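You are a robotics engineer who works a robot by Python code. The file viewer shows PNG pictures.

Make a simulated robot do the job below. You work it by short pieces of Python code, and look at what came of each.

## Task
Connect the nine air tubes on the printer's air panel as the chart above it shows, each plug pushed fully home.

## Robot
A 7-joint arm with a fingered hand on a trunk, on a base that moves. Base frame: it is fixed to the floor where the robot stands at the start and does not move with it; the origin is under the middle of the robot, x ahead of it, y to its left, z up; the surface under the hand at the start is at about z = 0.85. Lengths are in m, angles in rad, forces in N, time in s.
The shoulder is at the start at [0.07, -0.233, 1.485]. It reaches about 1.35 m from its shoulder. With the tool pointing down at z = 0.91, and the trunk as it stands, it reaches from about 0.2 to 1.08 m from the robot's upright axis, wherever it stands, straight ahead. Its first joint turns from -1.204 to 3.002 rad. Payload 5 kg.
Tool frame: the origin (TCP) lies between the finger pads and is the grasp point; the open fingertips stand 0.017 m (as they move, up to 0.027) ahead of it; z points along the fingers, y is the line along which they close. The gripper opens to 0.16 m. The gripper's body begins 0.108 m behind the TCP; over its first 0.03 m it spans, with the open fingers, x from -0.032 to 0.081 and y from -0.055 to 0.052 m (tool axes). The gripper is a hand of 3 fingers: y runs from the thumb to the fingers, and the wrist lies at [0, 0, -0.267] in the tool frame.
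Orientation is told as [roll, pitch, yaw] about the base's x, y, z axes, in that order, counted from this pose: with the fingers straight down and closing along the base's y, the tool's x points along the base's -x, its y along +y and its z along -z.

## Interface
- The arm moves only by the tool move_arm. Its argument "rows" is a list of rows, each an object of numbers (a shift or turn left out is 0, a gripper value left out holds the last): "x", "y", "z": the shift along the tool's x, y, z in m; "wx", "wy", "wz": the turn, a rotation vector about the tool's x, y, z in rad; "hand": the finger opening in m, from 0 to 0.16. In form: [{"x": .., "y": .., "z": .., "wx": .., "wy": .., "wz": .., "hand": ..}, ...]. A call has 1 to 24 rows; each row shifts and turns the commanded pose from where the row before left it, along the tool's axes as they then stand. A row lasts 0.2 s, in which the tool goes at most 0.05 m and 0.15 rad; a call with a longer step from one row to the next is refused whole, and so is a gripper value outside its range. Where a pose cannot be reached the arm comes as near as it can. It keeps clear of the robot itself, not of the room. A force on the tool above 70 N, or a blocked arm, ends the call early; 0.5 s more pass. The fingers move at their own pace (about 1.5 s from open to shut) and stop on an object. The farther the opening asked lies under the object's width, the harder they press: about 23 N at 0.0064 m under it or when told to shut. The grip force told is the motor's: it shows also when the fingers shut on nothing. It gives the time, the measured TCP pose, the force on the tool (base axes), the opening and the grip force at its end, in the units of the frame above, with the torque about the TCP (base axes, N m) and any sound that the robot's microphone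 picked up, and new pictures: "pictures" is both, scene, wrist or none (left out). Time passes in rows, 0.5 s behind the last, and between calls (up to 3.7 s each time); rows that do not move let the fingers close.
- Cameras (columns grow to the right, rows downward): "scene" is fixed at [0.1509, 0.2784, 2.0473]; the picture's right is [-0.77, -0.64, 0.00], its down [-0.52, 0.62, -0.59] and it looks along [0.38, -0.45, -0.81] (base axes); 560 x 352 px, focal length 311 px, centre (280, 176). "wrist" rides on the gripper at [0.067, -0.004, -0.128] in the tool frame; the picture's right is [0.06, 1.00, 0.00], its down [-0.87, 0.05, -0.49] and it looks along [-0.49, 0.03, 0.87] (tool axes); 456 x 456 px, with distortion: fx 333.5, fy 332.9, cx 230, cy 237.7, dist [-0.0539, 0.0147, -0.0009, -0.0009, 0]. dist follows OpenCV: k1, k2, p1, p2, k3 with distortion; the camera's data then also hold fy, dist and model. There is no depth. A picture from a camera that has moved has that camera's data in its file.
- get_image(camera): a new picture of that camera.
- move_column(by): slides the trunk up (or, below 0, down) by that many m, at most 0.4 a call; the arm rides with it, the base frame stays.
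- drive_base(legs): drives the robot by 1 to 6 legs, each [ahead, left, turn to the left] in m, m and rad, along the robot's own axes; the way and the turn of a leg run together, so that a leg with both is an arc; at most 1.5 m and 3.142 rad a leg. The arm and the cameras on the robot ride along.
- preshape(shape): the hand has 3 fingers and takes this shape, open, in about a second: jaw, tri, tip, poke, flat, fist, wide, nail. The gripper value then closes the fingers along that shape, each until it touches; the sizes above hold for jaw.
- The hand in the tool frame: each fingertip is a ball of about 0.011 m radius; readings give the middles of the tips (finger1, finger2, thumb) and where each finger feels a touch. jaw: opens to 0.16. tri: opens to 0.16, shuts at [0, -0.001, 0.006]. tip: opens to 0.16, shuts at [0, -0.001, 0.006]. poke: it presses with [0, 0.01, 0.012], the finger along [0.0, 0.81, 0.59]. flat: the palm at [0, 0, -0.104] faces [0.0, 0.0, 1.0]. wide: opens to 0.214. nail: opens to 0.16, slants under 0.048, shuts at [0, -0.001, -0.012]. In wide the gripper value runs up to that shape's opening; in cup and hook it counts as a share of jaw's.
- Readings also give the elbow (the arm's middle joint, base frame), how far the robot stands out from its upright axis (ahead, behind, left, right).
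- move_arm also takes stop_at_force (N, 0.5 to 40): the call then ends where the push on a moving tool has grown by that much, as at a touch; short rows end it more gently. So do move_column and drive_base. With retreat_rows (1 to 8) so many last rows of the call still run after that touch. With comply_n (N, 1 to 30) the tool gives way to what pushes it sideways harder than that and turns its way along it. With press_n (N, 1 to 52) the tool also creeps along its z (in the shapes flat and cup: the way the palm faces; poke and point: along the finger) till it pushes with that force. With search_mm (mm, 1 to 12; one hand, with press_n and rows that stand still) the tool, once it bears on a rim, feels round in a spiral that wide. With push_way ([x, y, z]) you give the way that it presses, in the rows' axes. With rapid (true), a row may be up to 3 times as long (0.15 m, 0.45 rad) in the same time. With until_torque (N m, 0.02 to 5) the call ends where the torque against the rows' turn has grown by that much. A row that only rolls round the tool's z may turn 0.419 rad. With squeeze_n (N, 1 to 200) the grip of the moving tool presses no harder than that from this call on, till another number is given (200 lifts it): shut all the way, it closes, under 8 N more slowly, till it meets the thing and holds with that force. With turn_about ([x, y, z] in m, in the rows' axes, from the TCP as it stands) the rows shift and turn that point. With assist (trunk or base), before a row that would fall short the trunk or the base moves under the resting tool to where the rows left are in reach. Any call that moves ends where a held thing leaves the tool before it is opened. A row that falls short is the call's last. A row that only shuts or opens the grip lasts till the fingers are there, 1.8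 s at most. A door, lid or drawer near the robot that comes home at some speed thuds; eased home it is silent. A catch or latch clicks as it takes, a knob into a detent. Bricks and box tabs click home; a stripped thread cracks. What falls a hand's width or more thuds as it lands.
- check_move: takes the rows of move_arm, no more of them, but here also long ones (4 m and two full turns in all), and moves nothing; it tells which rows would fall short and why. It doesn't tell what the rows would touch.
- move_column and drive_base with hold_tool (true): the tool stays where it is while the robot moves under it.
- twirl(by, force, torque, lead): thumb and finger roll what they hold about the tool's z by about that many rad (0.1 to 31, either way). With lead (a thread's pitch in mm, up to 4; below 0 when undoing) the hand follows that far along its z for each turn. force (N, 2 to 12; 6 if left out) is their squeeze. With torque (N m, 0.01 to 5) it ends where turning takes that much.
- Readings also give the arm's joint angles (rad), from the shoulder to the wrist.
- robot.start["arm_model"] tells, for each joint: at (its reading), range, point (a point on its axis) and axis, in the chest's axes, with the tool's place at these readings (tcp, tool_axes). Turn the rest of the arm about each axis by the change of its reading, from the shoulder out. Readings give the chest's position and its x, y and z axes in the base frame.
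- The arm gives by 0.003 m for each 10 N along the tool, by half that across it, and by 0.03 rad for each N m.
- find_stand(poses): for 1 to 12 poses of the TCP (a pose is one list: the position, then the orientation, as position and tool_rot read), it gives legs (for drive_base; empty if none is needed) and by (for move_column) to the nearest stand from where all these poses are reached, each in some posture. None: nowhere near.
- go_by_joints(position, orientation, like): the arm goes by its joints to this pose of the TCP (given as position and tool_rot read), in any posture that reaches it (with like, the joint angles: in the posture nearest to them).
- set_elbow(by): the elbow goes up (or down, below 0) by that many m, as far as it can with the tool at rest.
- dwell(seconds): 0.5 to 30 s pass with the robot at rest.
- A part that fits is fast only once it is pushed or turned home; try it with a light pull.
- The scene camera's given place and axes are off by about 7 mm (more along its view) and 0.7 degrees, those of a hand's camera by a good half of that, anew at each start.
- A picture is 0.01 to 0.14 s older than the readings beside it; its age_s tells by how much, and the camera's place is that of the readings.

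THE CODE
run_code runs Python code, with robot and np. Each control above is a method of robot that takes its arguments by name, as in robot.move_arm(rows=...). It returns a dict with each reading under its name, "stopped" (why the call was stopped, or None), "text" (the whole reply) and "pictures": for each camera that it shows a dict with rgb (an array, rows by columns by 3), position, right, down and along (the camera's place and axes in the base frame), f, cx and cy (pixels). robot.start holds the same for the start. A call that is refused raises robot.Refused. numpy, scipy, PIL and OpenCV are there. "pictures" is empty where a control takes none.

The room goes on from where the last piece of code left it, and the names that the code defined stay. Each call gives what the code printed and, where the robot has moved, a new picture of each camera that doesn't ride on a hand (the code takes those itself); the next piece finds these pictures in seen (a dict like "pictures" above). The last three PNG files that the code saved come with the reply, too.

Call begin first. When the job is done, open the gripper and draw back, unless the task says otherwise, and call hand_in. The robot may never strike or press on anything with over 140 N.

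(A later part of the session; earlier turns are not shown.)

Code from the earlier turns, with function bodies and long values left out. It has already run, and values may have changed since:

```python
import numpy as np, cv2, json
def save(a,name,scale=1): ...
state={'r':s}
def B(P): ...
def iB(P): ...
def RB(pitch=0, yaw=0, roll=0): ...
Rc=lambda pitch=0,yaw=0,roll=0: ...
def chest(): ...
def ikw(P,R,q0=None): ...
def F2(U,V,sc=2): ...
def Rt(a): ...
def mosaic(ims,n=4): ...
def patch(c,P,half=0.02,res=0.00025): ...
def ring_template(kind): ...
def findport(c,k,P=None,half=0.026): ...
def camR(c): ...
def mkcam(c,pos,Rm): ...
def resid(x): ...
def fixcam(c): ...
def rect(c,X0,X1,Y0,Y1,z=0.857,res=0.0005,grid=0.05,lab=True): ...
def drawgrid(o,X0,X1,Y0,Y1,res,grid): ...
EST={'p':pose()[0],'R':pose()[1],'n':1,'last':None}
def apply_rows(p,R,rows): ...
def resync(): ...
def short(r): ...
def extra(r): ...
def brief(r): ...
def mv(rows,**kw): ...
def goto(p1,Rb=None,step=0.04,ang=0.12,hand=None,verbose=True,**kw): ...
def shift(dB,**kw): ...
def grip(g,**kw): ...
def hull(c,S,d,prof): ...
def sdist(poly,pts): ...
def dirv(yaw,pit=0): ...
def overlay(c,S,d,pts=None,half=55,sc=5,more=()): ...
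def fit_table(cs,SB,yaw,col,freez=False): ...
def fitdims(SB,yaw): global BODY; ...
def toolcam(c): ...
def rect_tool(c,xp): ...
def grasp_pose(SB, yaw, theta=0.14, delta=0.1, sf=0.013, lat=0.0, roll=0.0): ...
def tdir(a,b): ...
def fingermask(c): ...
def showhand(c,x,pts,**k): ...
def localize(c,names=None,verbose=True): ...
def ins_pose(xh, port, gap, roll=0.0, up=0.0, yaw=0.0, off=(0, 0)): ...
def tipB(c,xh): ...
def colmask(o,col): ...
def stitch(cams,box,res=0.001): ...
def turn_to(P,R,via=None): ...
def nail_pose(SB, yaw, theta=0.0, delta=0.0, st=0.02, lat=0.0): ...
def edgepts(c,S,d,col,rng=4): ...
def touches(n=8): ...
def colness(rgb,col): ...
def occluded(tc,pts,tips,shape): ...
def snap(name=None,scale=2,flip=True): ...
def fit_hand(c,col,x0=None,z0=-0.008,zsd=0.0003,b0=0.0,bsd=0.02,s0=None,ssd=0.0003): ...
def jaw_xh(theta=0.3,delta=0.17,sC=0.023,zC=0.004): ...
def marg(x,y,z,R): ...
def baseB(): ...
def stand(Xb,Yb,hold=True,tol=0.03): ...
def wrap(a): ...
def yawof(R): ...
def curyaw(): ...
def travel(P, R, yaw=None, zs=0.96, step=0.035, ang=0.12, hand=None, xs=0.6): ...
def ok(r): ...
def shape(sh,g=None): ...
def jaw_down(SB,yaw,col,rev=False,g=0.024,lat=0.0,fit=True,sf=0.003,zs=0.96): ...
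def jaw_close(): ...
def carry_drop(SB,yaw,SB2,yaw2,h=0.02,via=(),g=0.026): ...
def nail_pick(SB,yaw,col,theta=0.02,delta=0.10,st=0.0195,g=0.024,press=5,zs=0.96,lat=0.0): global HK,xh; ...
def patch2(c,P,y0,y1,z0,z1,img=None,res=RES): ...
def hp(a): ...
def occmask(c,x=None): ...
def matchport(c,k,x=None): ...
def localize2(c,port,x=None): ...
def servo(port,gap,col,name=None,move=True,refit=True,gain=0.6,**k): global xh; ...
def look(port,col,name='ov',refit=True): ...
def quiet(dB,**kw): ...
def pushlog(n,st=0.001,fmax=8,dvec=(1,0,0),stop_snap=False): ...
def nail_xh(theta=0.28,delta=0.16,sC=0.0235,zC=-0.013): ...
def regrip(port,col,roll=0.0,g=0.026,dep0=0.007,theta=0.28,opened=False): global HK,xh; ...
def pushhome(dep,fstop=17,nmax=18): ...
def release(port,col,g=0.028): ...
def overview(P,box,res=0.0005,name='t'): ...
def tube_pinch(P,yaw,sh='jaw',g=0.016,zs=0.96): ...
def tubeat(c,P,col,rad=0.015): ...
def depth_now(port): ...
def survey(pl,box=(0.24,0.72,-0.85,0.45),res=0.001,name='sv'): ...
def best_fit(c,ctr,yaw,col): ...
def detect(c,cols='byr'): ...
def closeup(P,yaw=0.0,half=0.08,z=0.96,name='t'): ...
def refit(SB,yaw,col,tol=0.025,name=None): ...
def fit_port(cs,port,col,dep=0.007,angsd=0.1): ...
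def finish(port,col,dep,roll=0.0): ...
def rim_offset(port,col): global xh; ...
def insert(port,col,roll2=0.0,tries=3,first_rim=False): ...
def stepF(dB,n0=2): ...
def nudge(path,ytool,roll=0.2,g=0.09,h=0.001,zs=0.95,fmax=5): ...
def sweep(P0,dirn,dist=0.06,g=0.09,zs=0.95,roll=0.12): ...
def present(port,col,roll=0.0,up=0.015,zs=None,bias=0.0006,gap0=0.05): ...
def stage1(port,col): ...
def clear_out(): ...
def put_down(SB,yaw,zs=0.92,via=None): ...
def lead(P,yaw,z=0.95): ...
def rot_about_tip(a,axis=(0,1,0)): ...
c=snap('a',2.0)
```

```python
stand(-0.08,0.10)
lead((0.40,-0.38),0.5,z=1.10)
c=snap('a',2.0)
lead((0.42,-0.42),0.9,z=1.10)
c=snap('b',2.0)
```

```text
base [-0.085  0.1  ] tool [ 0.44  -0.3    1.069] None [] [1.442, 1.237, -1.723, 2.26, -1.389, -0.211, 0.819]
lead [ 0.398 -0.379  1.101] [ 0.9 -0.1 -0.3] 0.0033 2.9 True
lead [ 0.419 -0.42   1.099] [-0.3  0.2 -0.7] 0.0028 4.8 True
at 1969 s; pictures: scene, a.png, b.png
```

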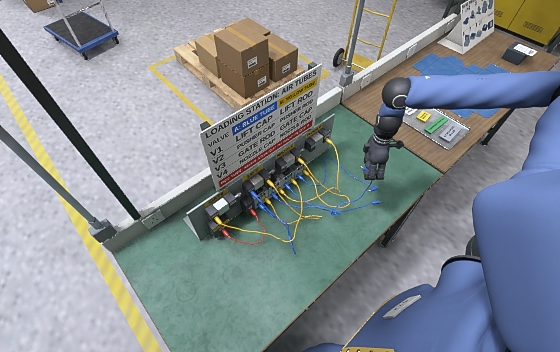

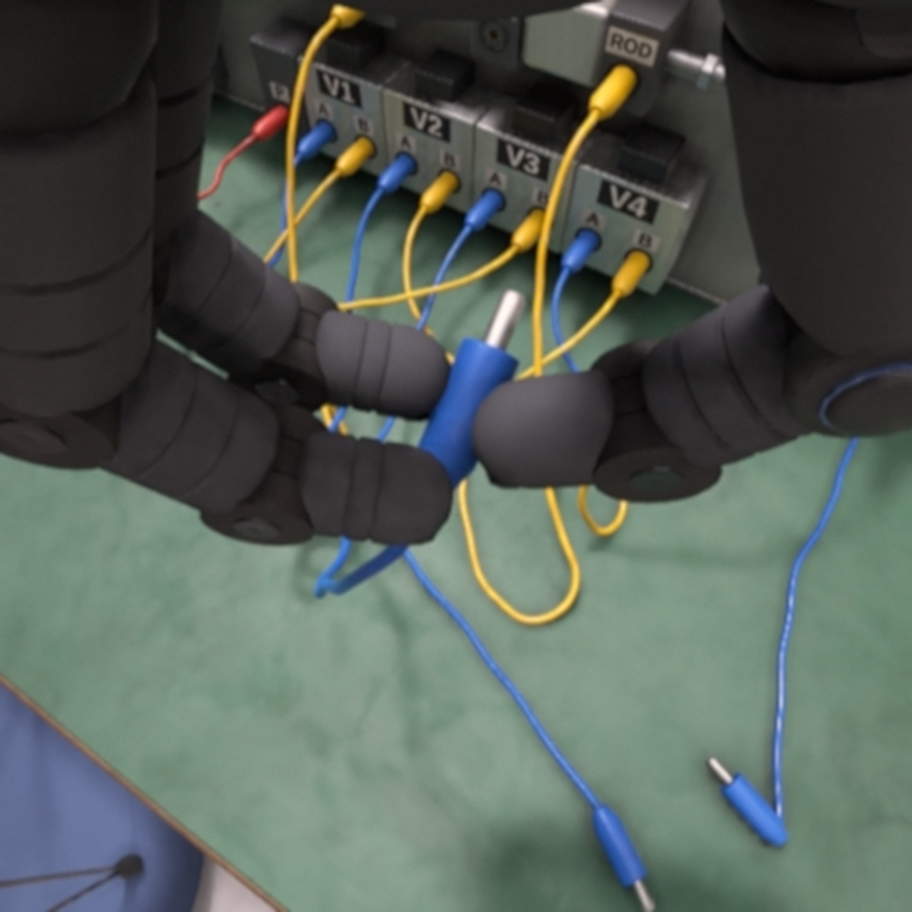

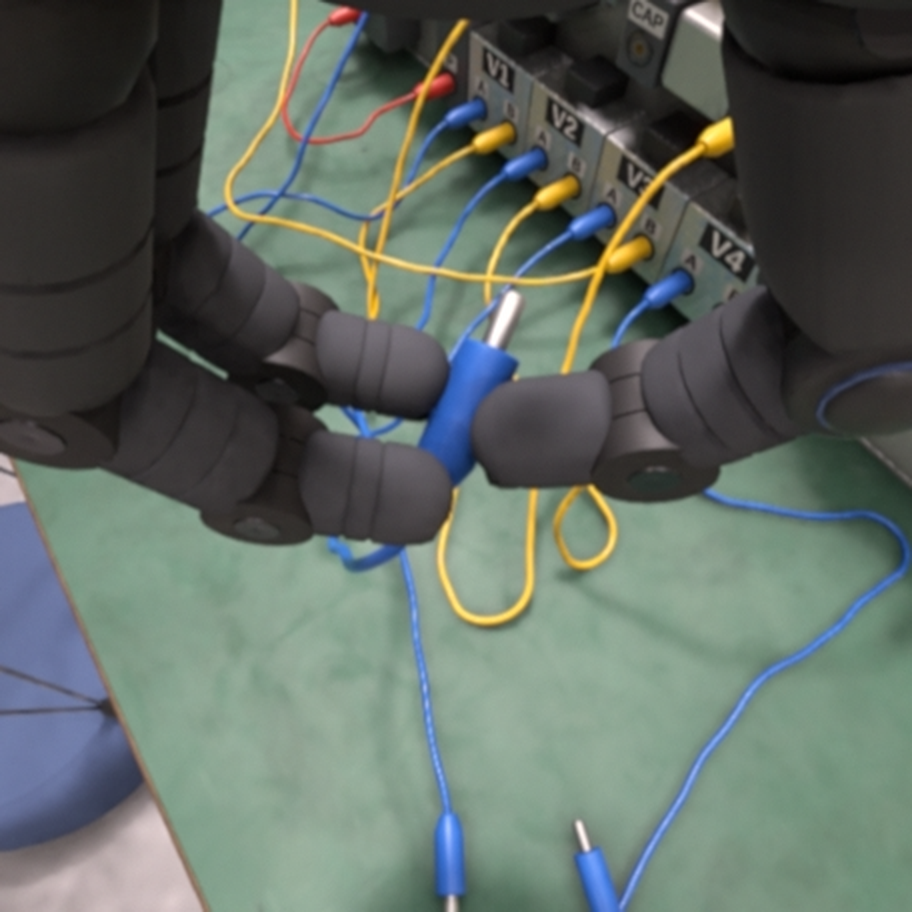

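```python
lead((0.40,-0.36),1.2,z=1.0)
lead((0.37,-0.30),1.6,z=0.94)
stand(-0.08,0.30)
lead((0.35,-0.20),1.9,z=0.90)
c=snap('a',2.0)
print(state['r'].get('touch'))
```

```text
lead [ 0.4   -0.361  0.998] [ 0.4  0.4 -0.3] 0.0028 5.3 True
lead [ 0.37 -0.3   0.94] [ 0.1  0.4 -0.5] 0.0028 5.1 True
base [-0.074  0.306] tool [ 0.371 -0.296  0.94 ] None [] [1.246, 1.543, -1.817, 2.042, -1.054, -0.262, -1.15]
lead [ 0.35  -0.199  0.899] [-0.2  0.6 -0.4] 0.0028 4.5 True
[None, [-0.0113, 0.0032, -0.0065], [-0.0054, -0.0077, -0.0051]]
at 1979 s; pictures: scene, a.png
```

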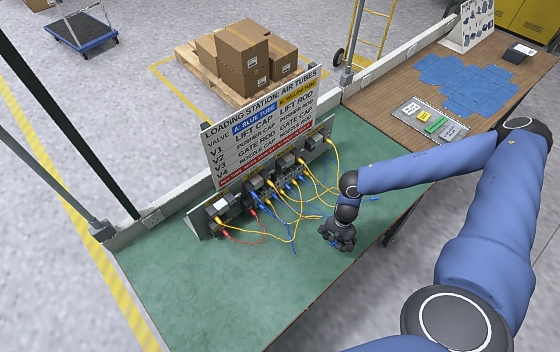

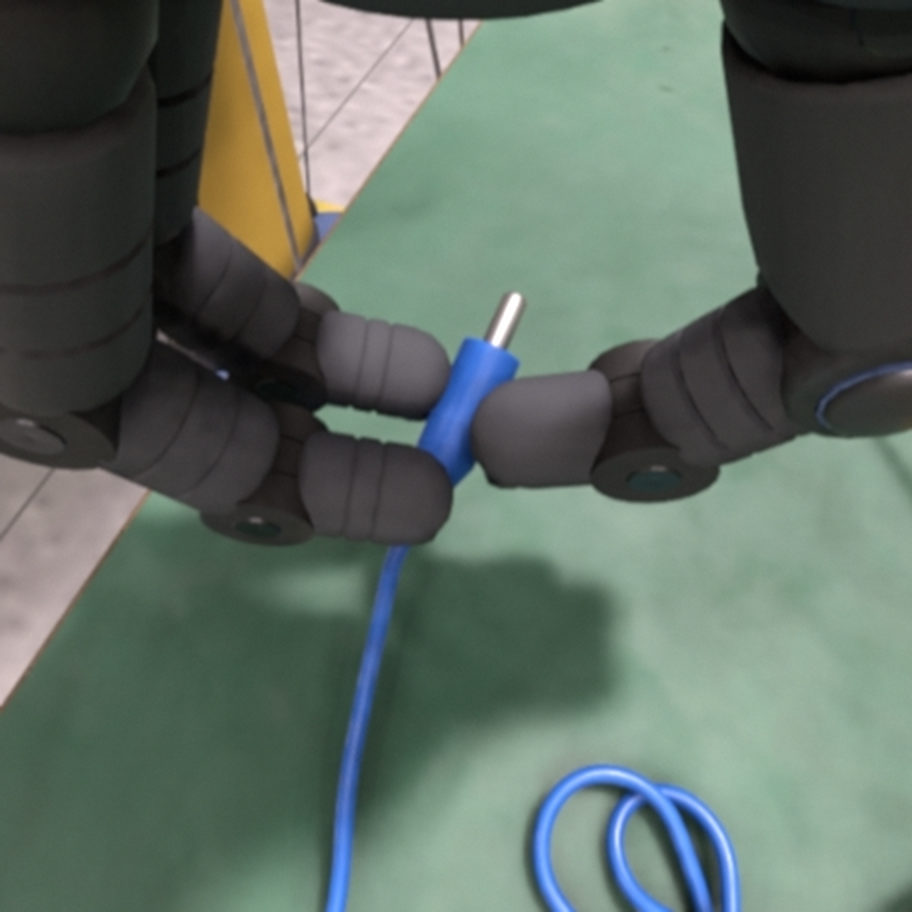

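```python
lead((0.355,-0.15),1.8,z=0.875)
r=goto(B([0.355,-0.145,0.857]),step=0.004,stop_at_force=2,verbose=False); print(brief(r))
r=mv([{'hand':0.03}]+[{}]*2); 
shift([0,0,0.09],step=0.02,verbose=False)
shape('jaw',0.16)
ok(travel(B([0.42,-0.28,1.0]),RB(0,0),yaw=0,zs=1.0)); c=snap('a',2.0)
save(rect(c,0.28,0.62,-0.44,-0.10,z=0.8565,res=0.00035,grid=0.05),'t1.png')
```

```text
lead [ 0.354 -0.15   0.875] [-0.1 -0.7  1.1] 0.0029 4.7 True
B [ 0.3539 -0.1444  0.8582] F [1.  0.8 0.7] T [-0.02  0.01 -0.01] gap 0.0029 grip 5.1 stop None {'touch': [None, [-0.012, 0.0037, -0.007], [-0.0067, -0.0066, -0.0063]]}
at 1992 s; pictures: scene, a.png, t1.png
```

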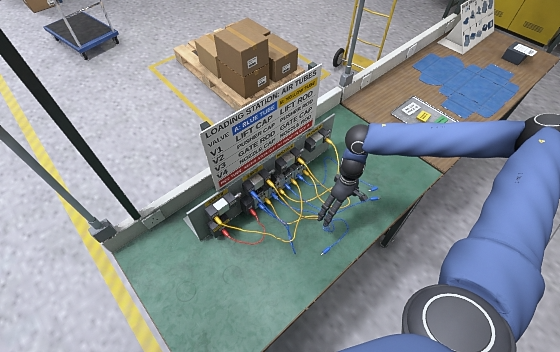

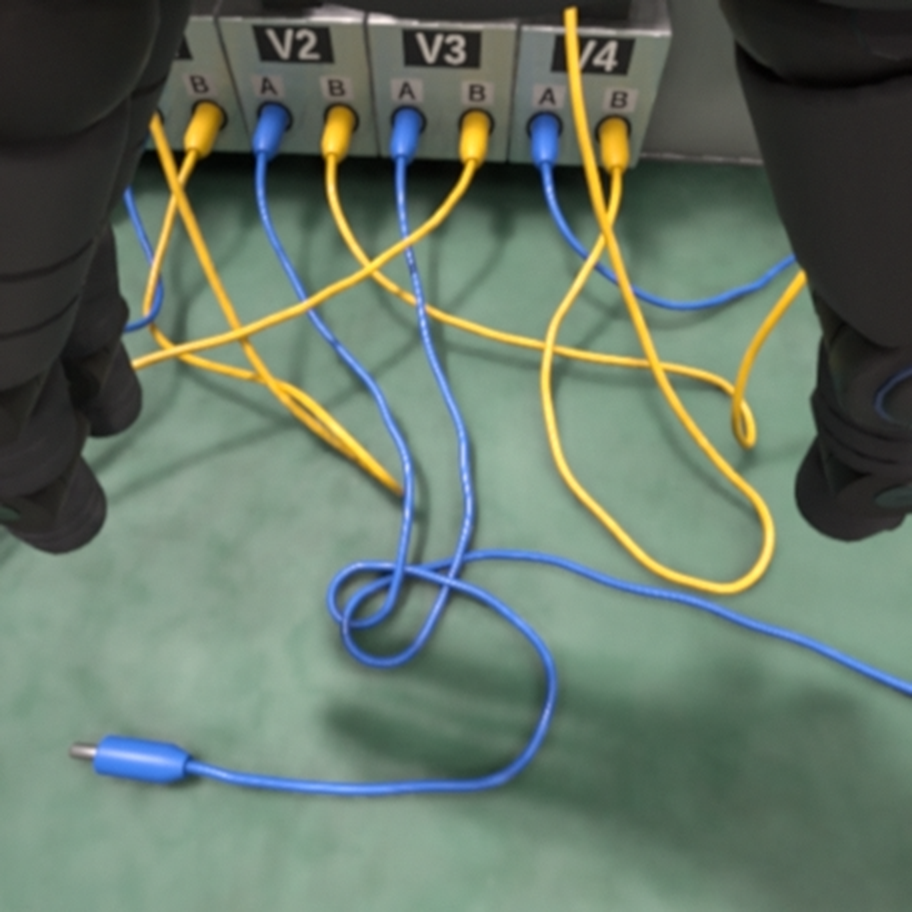

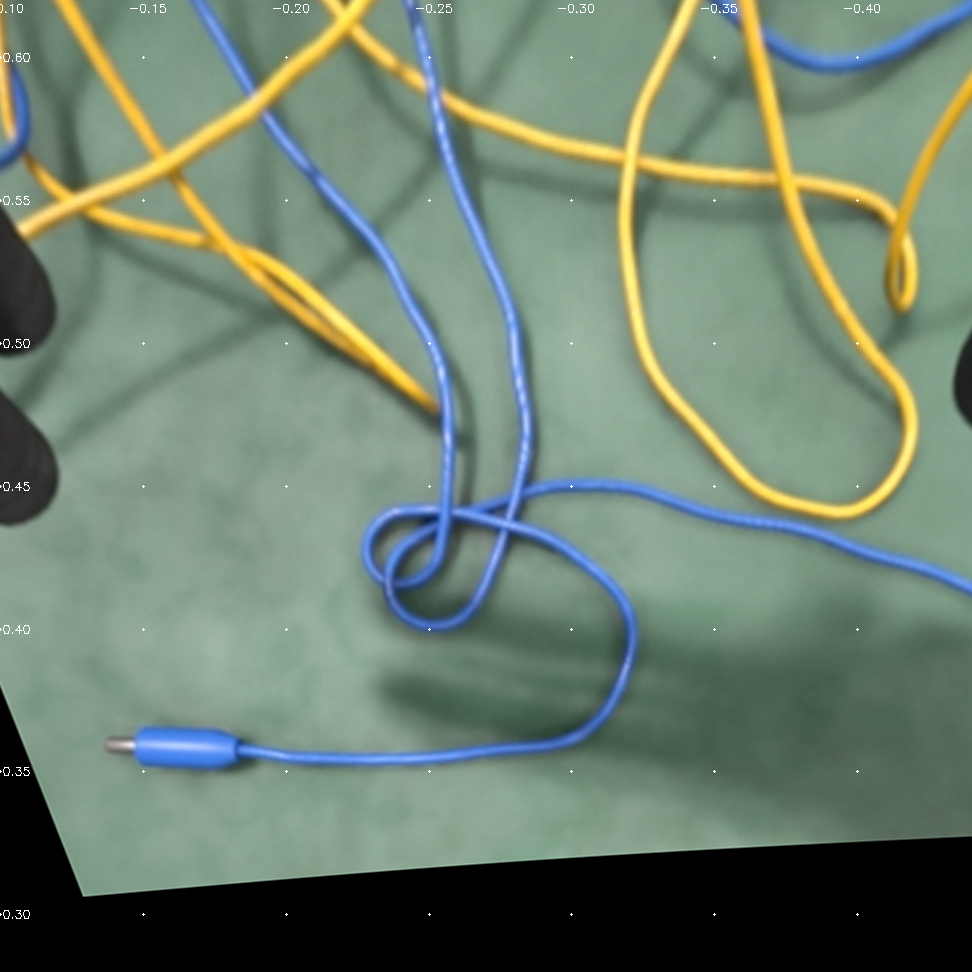

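```python
print(detect(c,'b'))
nail_pick((0.3585,-0.148),1.55,'b',st=0.020,zs=0.98)
```

```text
[('b', array([ 0.4365, -0.2471]), 1.618, 1.0), ('b', array([ 0.3591, -0.1498]), 1.53, 0.18)]
plug [ 0.3576 -0.1498  0.8565  1.5265] err 0.23 n 92
plug [ 0.3578 -0.1506  0.8565  1.5225] err 0.22 n 112
down B [ 0.3558 -0.172   0.8497] F [-1.  -0.5  6.4] T [-0.1   0.06  0.  ] gap 0.0237 grip 0.1 stop None {'mean force': [0.03, -0.21, 4.04], 'touch': [[0.0206, 0.0173, -0.0018], [-0.0095, 0.0161, -0.0008], [-0.0002, -0.0247, -0.0013]]}
shut B [ 0.3563 -0.1722  0.8486] F [-1.3 -0.3  2.7] T [-0.02  0.02  0.  ] gap 0.0092 grip 4.3 stop None {'mean force': [-0.57, 0.22, 4.45], 'touch': [[0.0141, 0.0106, -0.007], [-0.014, 0.0063, -0.0085], [-0.0007, -0.0097, -0.0103]]}
on bench [-0.0202 -0.0025 -0.0084 -0.1473  0.0272]
lift B [ 0.3558 -0.1718  0.8619] F [-0.2 -0.4 -0.4] T [ 0.02 -0.01  0.02] gap 0.0087 grip 5.0 stop None {'touch': [[0.0133, 0.0047, -0.0111], [-0.0144, 0.004, -0.0105], [-0.0006, -0.0081, -0.0105]]}
lifted [-0.0204 -0.0026 -0.0077 -0.1441  0.0289]
at 2008 s; pictures: scene, ov.png
```

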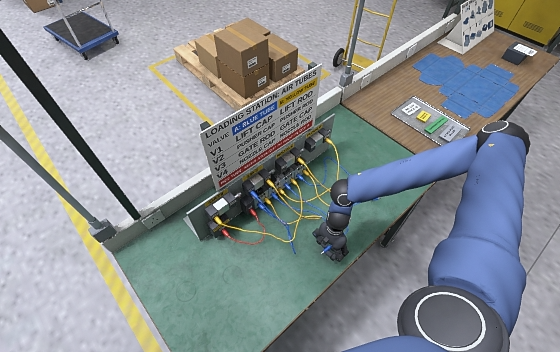

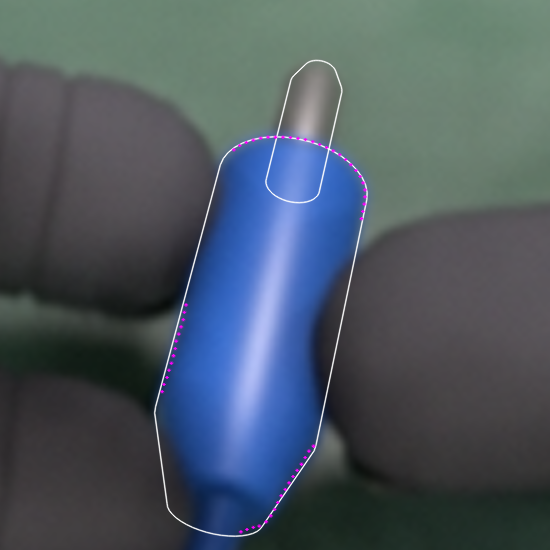

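```python
lead((0.36,-0.20),1.5,z=0.94)
lead((0.38,-0.27),0.0,z=0.99)
lead((0.38,-0.33),-1.2,z=0.99)
lead((0.36,-0.40),-2.25,z=0.96)
c=snap('a',2.0)
def scz(name='sz',box=(250,130,410,270),k=6):
    r=robot.get_image(camera='scene'); im=r['pictures']['scene']['rgb'] if 'pictures' in r else r['rgb']
    from PIL import Image
    Image.fromarray(im[box[1]:box[3],box[0]:box[2]]).resize(((box[2]-box[0])*k,(box[3]-box[1])*k),Image.BICUBIC).save(name+'.png')
scz()
```

```text
lead [ 0.361 -0.202  0.939] [ 0.3 -1.   1.4] 0.0087 5.2 True
lead [ 0.379 -0.271  0.99 ] [ 0.6  0.4 -0.3] 0.0087 5.4 True
lead [ 0.379 -0.33   0.989] [ 0.1 -0.2 -0.2] 0.0086 5.3 True
lead [ 0.358 -0.4    0.961] [ 0.1 -0.1 -0.7] 0.0086 4.9 True
at 2021 s; pictures: scene, a.png, sz.png
```

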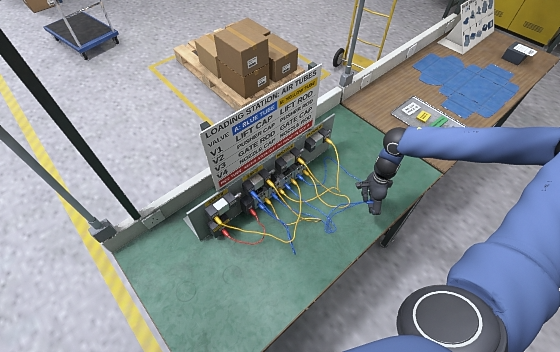

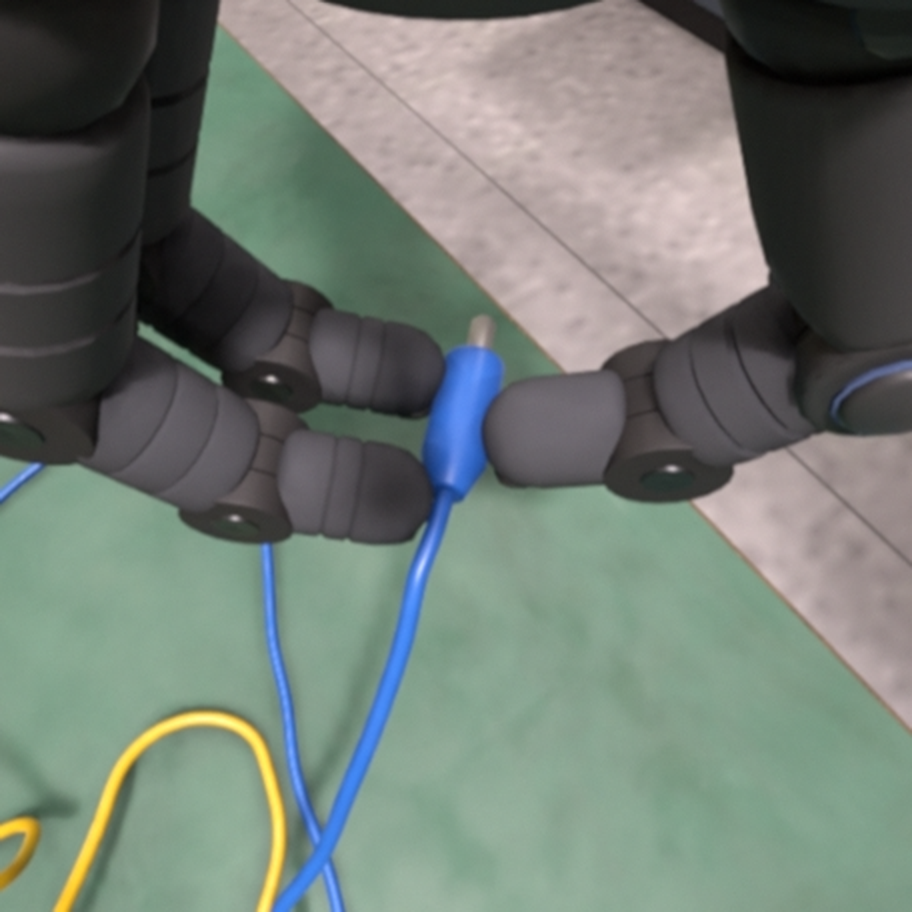

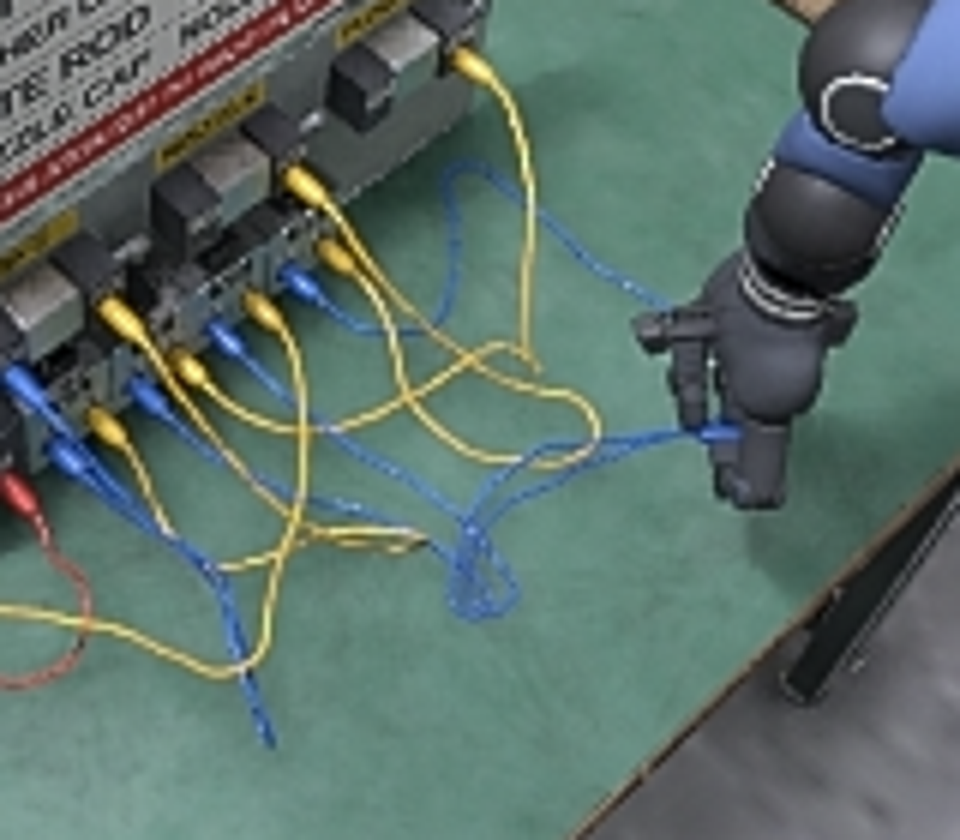

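```python
def pullto(P,yaw,z,fmax=1.5,d=0.02):
    R=RB(0,yaw); p0=iB(EST['p']); p1=np.array([P[0],P[1],z]); n=int(np.ceil(np.linalg.norm(p1-p0)/d))
    for i in range(1,n+1):
        goto(B(p0+(p1-p0)*i/n),R,step=0.007,verbose=False); r=mv([{}]*5)
        F=iB(r['mean force']); print(np.round(iB(r['position']),3),np.round(F,1),r['finger_gap'],[q is not None for q in (r.get('touch') or [])])
        if np.linalg.norm(F[:2])>fmax or r['finger_gap']<0.006: break
pullto((0.34,-0.48),-2.25,0.92)
scz()
```

```text
[ 0.354 -0.414  0.953] [ 0.2  0.2 -0.4] 0.0086 [True, True, True]
[ 0.351 -0.434  0.942] [-0.2 -0.  -0.3] 0.0086 [True, True, True]
[ 0.347 -0.447  0.936] [-0.1 -0.1  0.2] 0.0086 [True, True, True]
[ 0.343 -0.464  0.929] [ 0.1 -0.  -0.2] 0.0086 [True, True, True]
[ 0.342 -0.479  0.92 ] [-0.1  0.1 -0.1] 0.0086 [True, True, True]
at 2032 s; pictures: scene, sz.png
```

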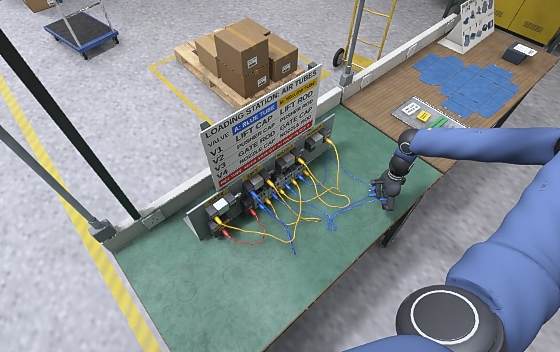

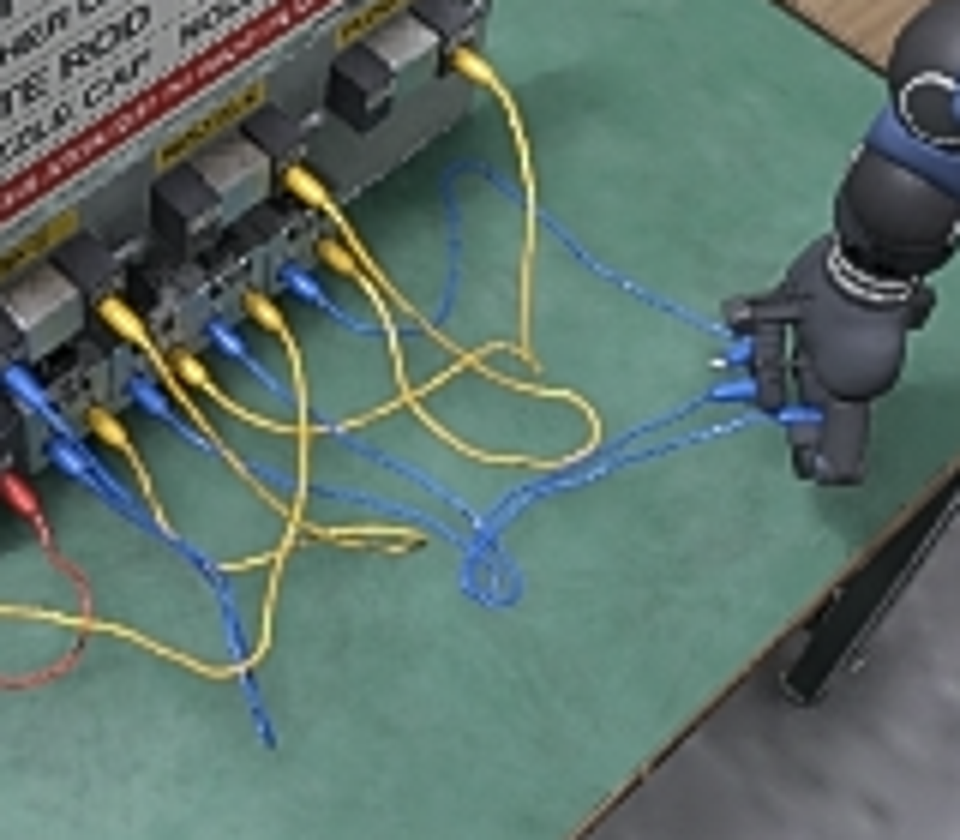

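```python
pullto((0.30,-0.55),-2.2,0.91,d=0.012)
scz()
```

```text
[ 0.335 -0.489  0.918] [-0.1  0.1 -0.3] 0.0086 [True, True, True]
[ 0.33  -0.498  0.918] [ 0.2  0.3 -0.2] 0.0086 [True, True, True]
[ 0.323 -0.51   0.916] [-0.1  0.2  0. ] 0.0086 [True, True, True]
[ 0.318 -0.519  0.914] [ 0.1 -0.  -0.1] 0.0086 [True, True, True]
[ 0.312 -0.529  0.913] [-0.2  0.  -0.2] 0.0086 [True, True, True]
[ 0.306 -0.54   0.911] [ 0.3  0.2 -0.5] 0.0086 [True, True, True]
[ 0.301 -0.549  0.91 ] [0.3 0.5 0. ] 0.0086 [True, True, True]
at 2046 s; pictures: scene, sz.png
```

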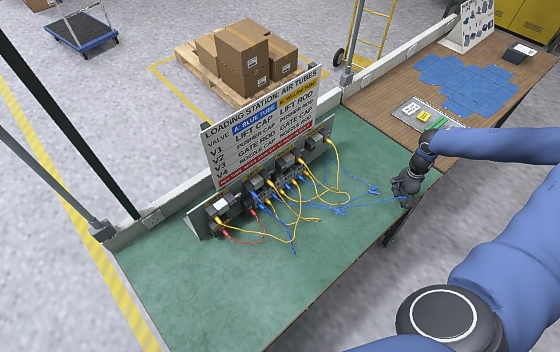

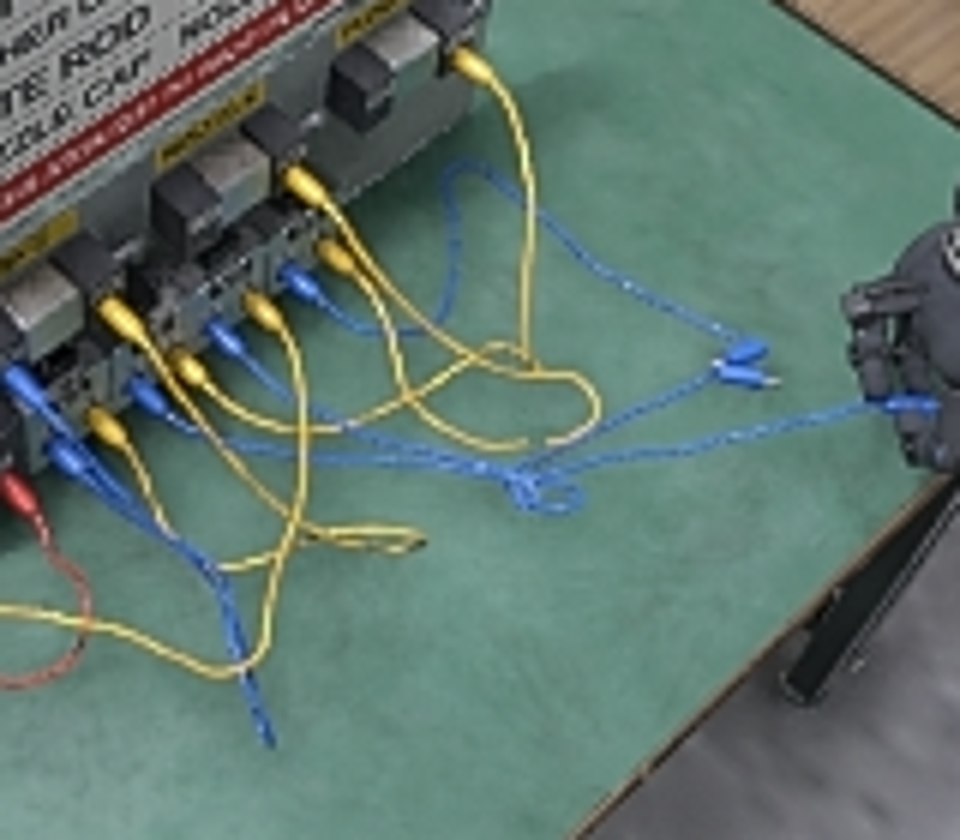

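```python
pullto((0.293,-0.585),-2.2,0.91,d=0.006,fmax=1.8)
scz()
```

```text
[ 0.298 -0.555  0.911] [ 0.2  0.3 -0.2] 0.0086 [True, True, True]
[ 0.297 -0.561  0.91 ] [ 0.3  0.4 -0.3] 0.0086 [True, True, True]
[ 0.295 -0.568  0.909] [ 0.2  0.4 -0.4] 0.0086 [True, True, True]
[ 0.295 -0.573  0.91 ] [ 0.3  0.4 -0.1] 0.0086 [True, True, True]
[ 0.295 -0.579  0.911] [ 0.5  0.6 -0.4] 0.0086 [True, True, True]
[ 0.293 -0.584  0.91 ] [ 0.4  0.9 -0.1] 0.0086 [True, True, True]
at 2056 s; pictures: scene, sz.png
```

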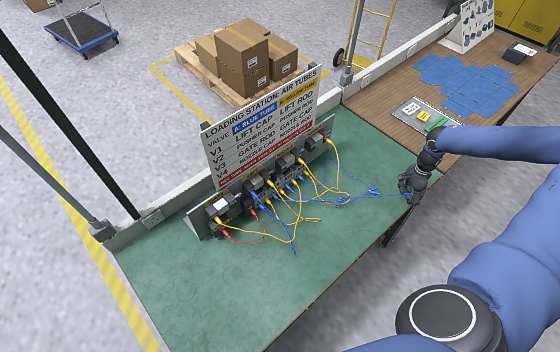

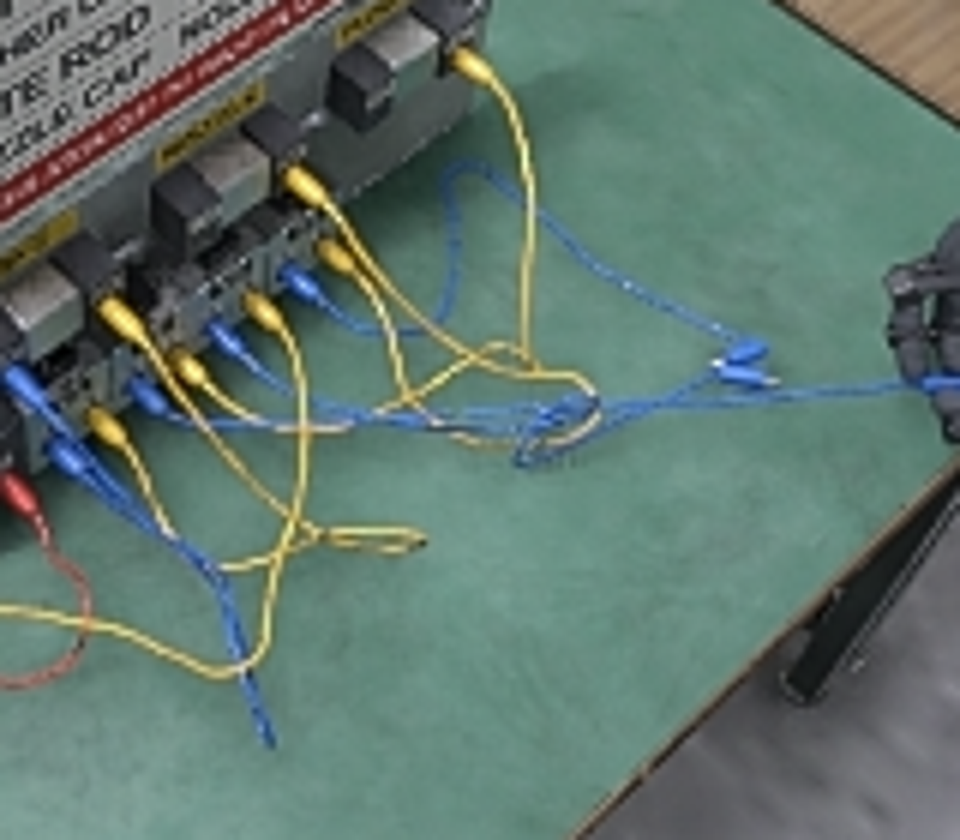

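```python
pullto((0.288,-0.603),-2.2,0.91,d=0.004,fmax=1.9)
scz('sz')
lead((0.34,-0.52),-2.1,z=0.94)
scz('sz2')
```

```text
[ 0.293 -0.588  0.909] [ 1.   0.9 -0.4] 0.0086 [True, True, True]
[ 0.291 -0.591  0.911] [ 1.2  1.3 -0.2] 0.0086 [True, True, True]
[ 0.291 -0.596  0.91 ] [ 1.3  1.6 -0. ] 0.0086 [True, True, True]
lead [ 0.34  -0.522  0.943] [-0.3  0.3 -0.6] 0.0086 5.0 True
at 2064 s; pictures: scene, sz.png, sz2.png
```

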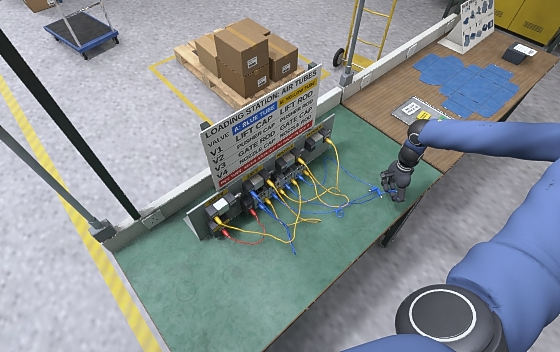

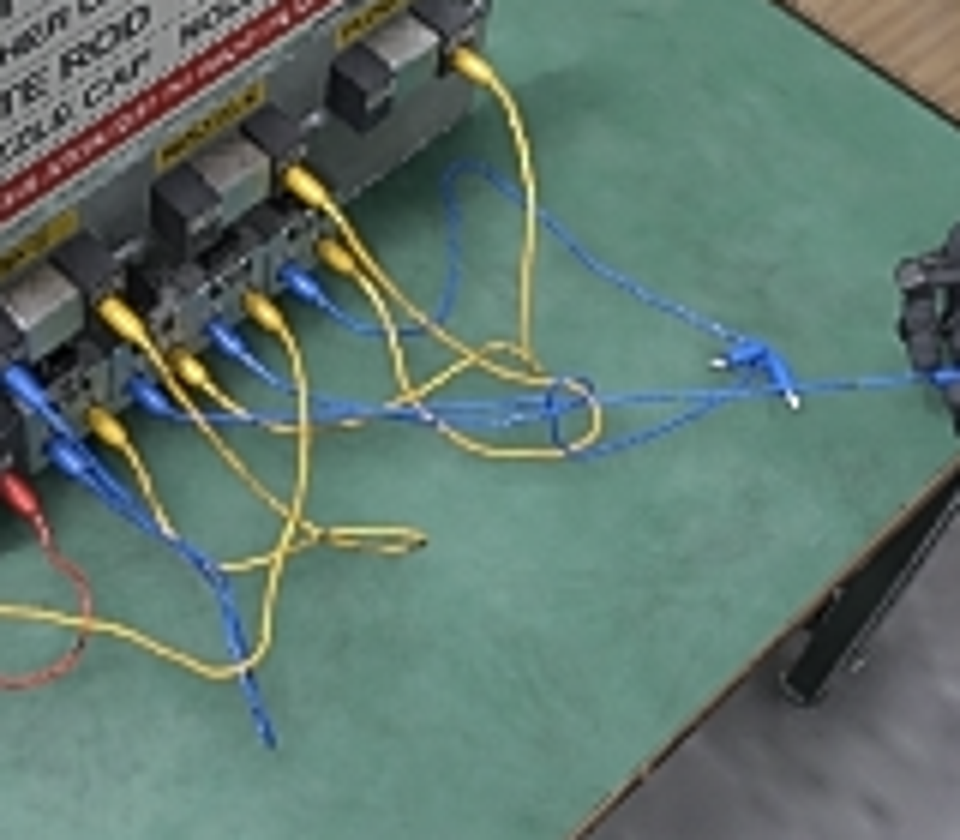

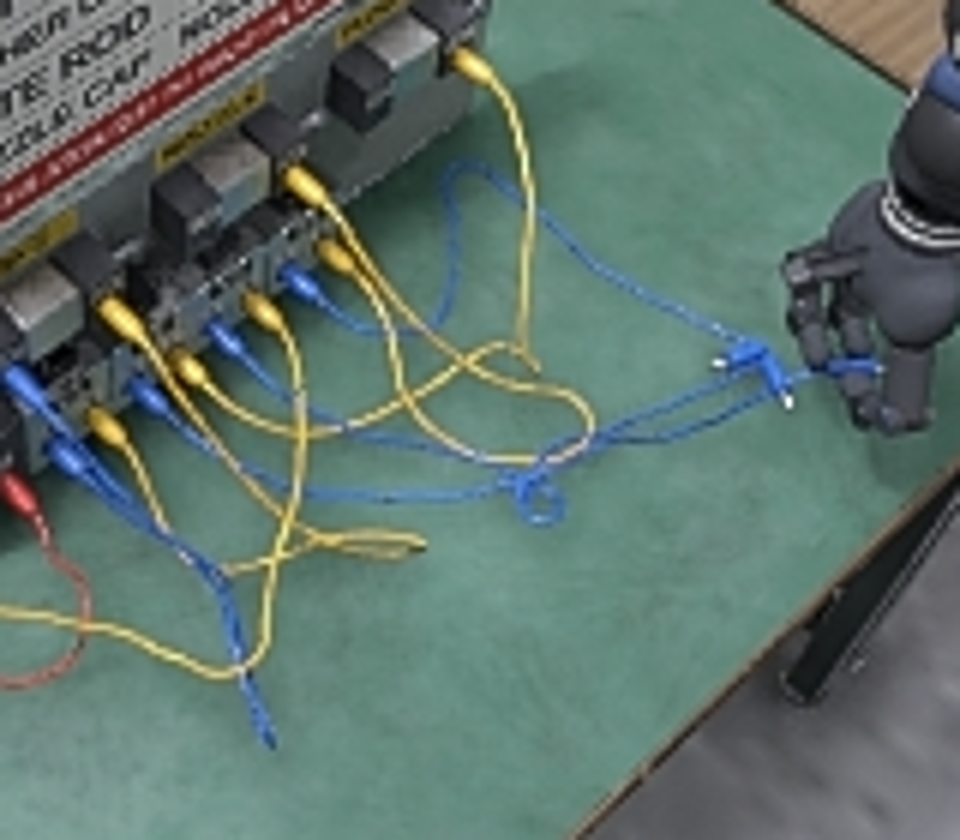

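```python
lead((0.40,-0.46),-1.3,z=1.0)
lead((0.48,-0.42),-0.3,z=1.05)
c=snap('a',2.0); scz()
```

```text
lead [ 0.4   -0.459  0.998] [0.1 0.2 0.4] 0.0086 5.0 True
lead [ 0.478 -0.419  1.049] [ 0.5  0.5 -0.1] 0.0086 4.6 True
at 2071 s; pictures: scene, a.png, sz.png
```

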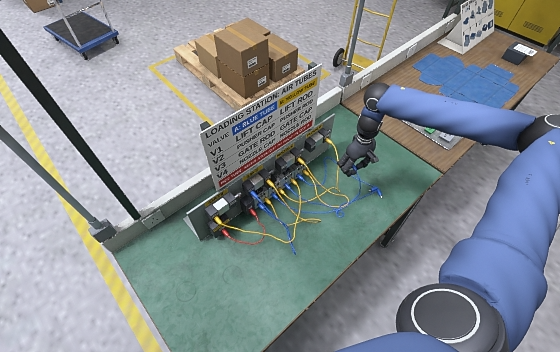

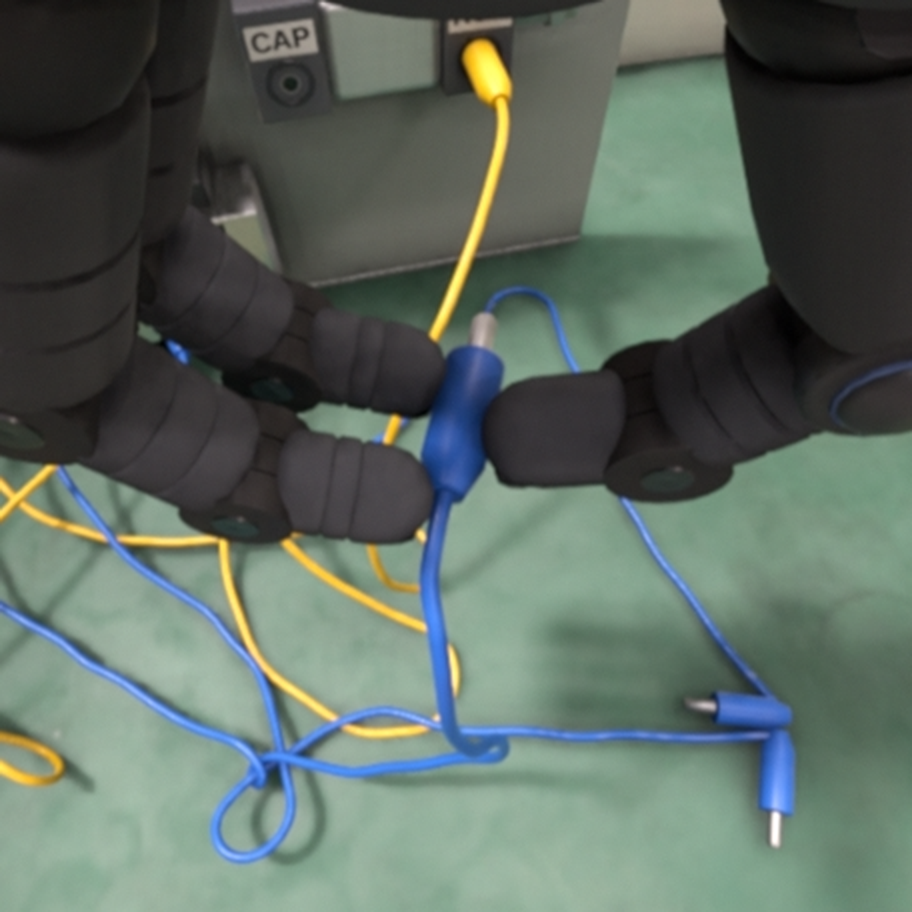

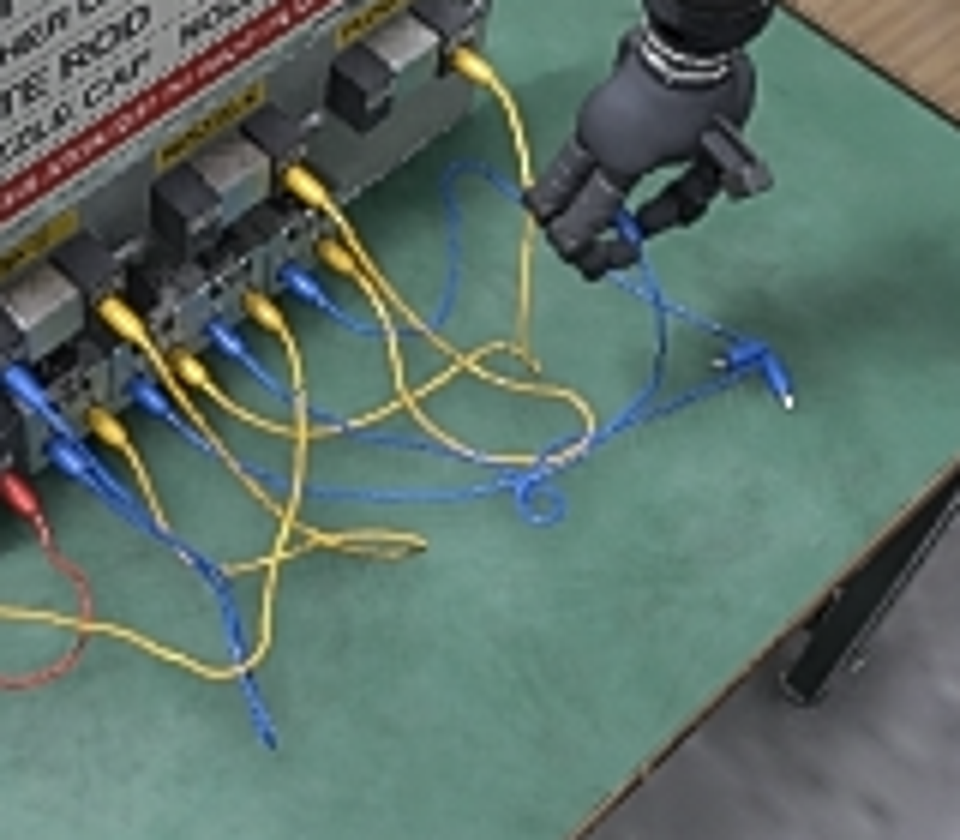

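```python
lead((0.47,-0.36),-0.3,z=1.0)
c=snap('a',2.0)
from PIL import Image
im=c['rgb']; 
print(np.round(iB(c['position']),3))
save(rect(c,0.37,0.53,-0.40,-0.24,z=0.865,res=0.0002,grid=0.02),'t1.png')
```

```text
lead [ 0.473 -0.36   0.999] [ 0.1 -0.7 -0.3] 0.0086 5.2 True
[ 0.405 -0.342  1.132]
at 2072 s; pictures: scene, a.png, t1.png
```

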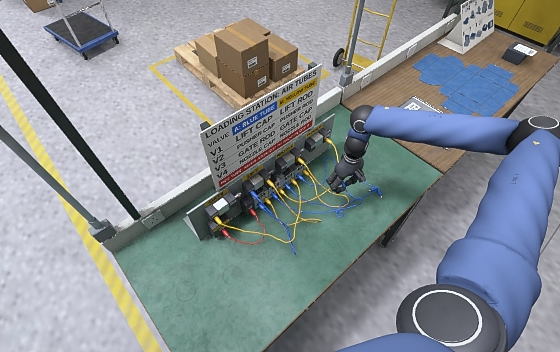

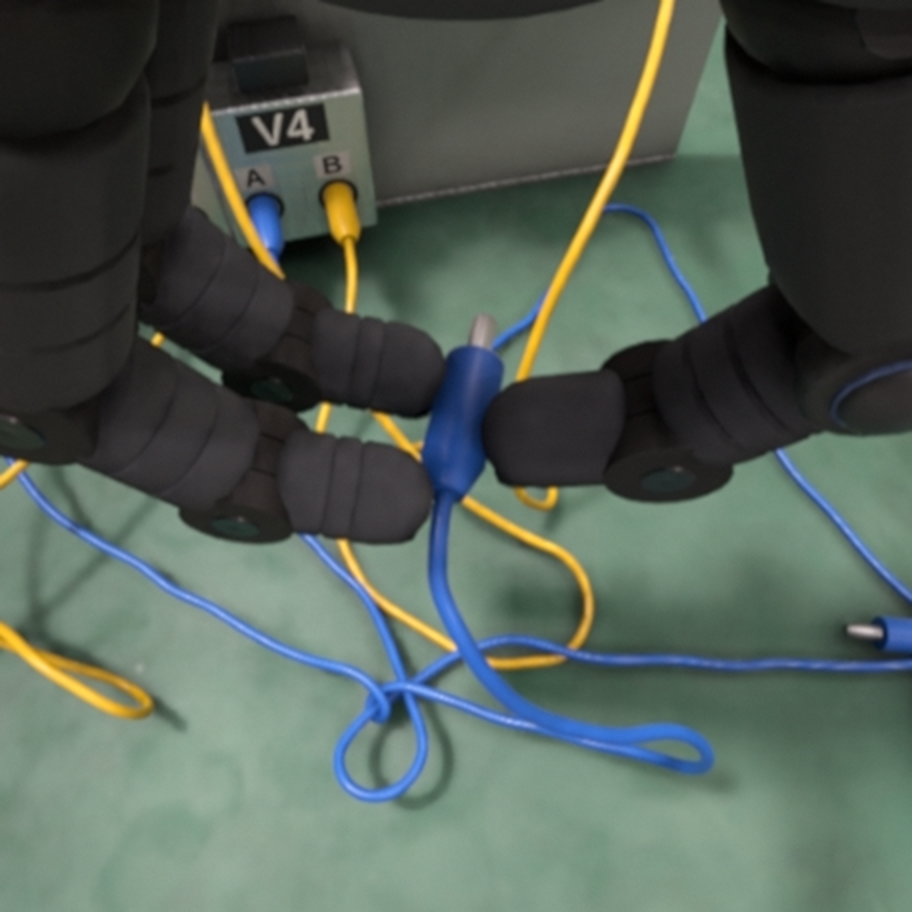

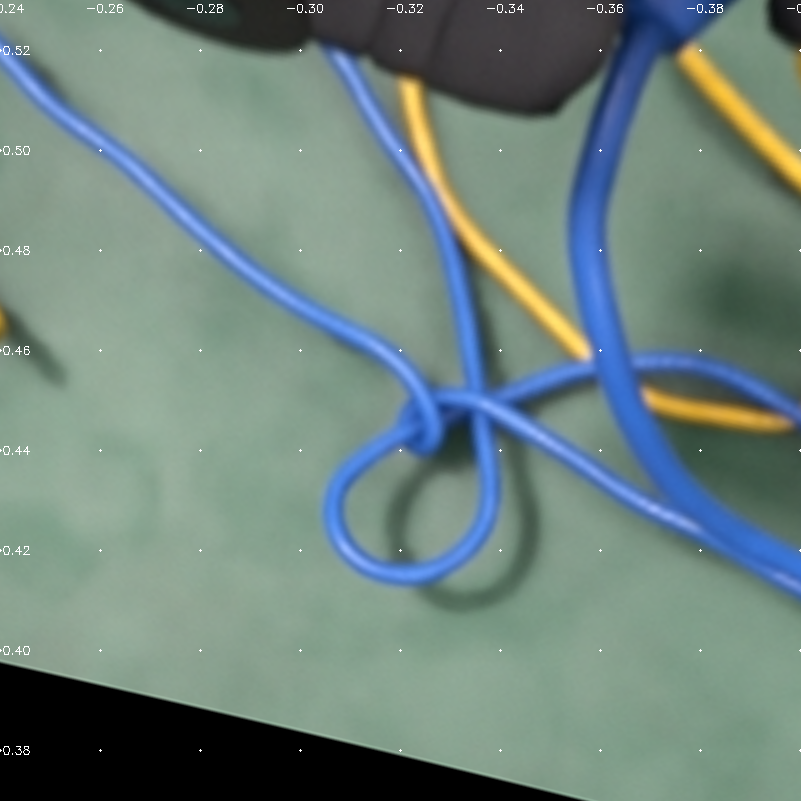

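```python
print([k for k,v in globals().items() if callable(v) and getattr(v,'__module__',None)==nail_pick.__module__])
lead((0.50,-0.33),0.5,z=1.0); c1=snap()
lead((0.52,-0.29),1.2,z=1.0); c2=snap('a',2.0)
save(stitch([c,c1,c2],(0.36,0.66,-0.46,-0.14),0.0004),'t1.png')
```

```text
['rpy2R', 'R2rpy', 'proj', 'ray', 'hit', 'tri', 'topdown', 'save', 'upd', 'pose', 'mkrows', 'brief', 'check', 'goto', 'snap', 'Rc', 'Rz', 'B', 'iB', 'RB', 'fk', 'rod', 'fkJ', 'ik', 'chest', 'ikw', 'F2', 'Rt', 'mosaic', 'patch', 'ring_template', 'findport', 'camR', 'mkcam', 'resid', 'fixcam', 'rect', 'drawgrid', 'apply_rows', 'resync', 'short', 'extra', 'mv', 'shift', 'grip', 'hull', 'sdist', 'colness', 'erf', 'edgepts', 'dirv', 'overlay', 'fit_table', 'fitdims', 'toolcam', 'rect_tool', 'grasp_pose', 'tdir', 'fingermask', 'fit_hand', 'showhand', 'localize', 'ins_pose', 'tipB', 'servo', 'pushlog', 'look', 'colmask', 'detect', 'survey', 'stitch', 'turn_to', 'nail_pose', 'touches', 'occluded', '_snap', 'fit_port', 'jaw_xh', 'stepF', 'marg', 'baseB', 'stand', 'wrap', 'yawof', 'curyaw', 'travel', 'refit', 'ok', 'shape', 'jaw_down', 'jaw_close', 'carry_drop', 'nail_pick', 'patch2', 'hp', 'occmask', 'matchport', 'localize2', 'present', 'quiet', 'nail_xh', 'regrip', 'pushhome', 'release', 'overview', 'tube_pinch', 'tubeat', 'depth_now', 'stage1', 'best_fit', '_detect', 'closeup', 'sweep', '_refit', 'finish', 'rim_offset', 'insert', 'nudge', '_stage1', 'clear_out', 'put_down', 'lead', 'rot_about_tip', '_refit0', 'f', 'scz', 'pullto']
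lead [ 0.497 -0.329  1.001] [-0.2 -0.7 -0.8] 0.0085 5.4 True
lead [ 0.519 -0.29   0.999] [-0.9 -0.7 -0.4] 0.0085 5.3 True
at 2076 s; pictures: scene, a.png, t1.png
```

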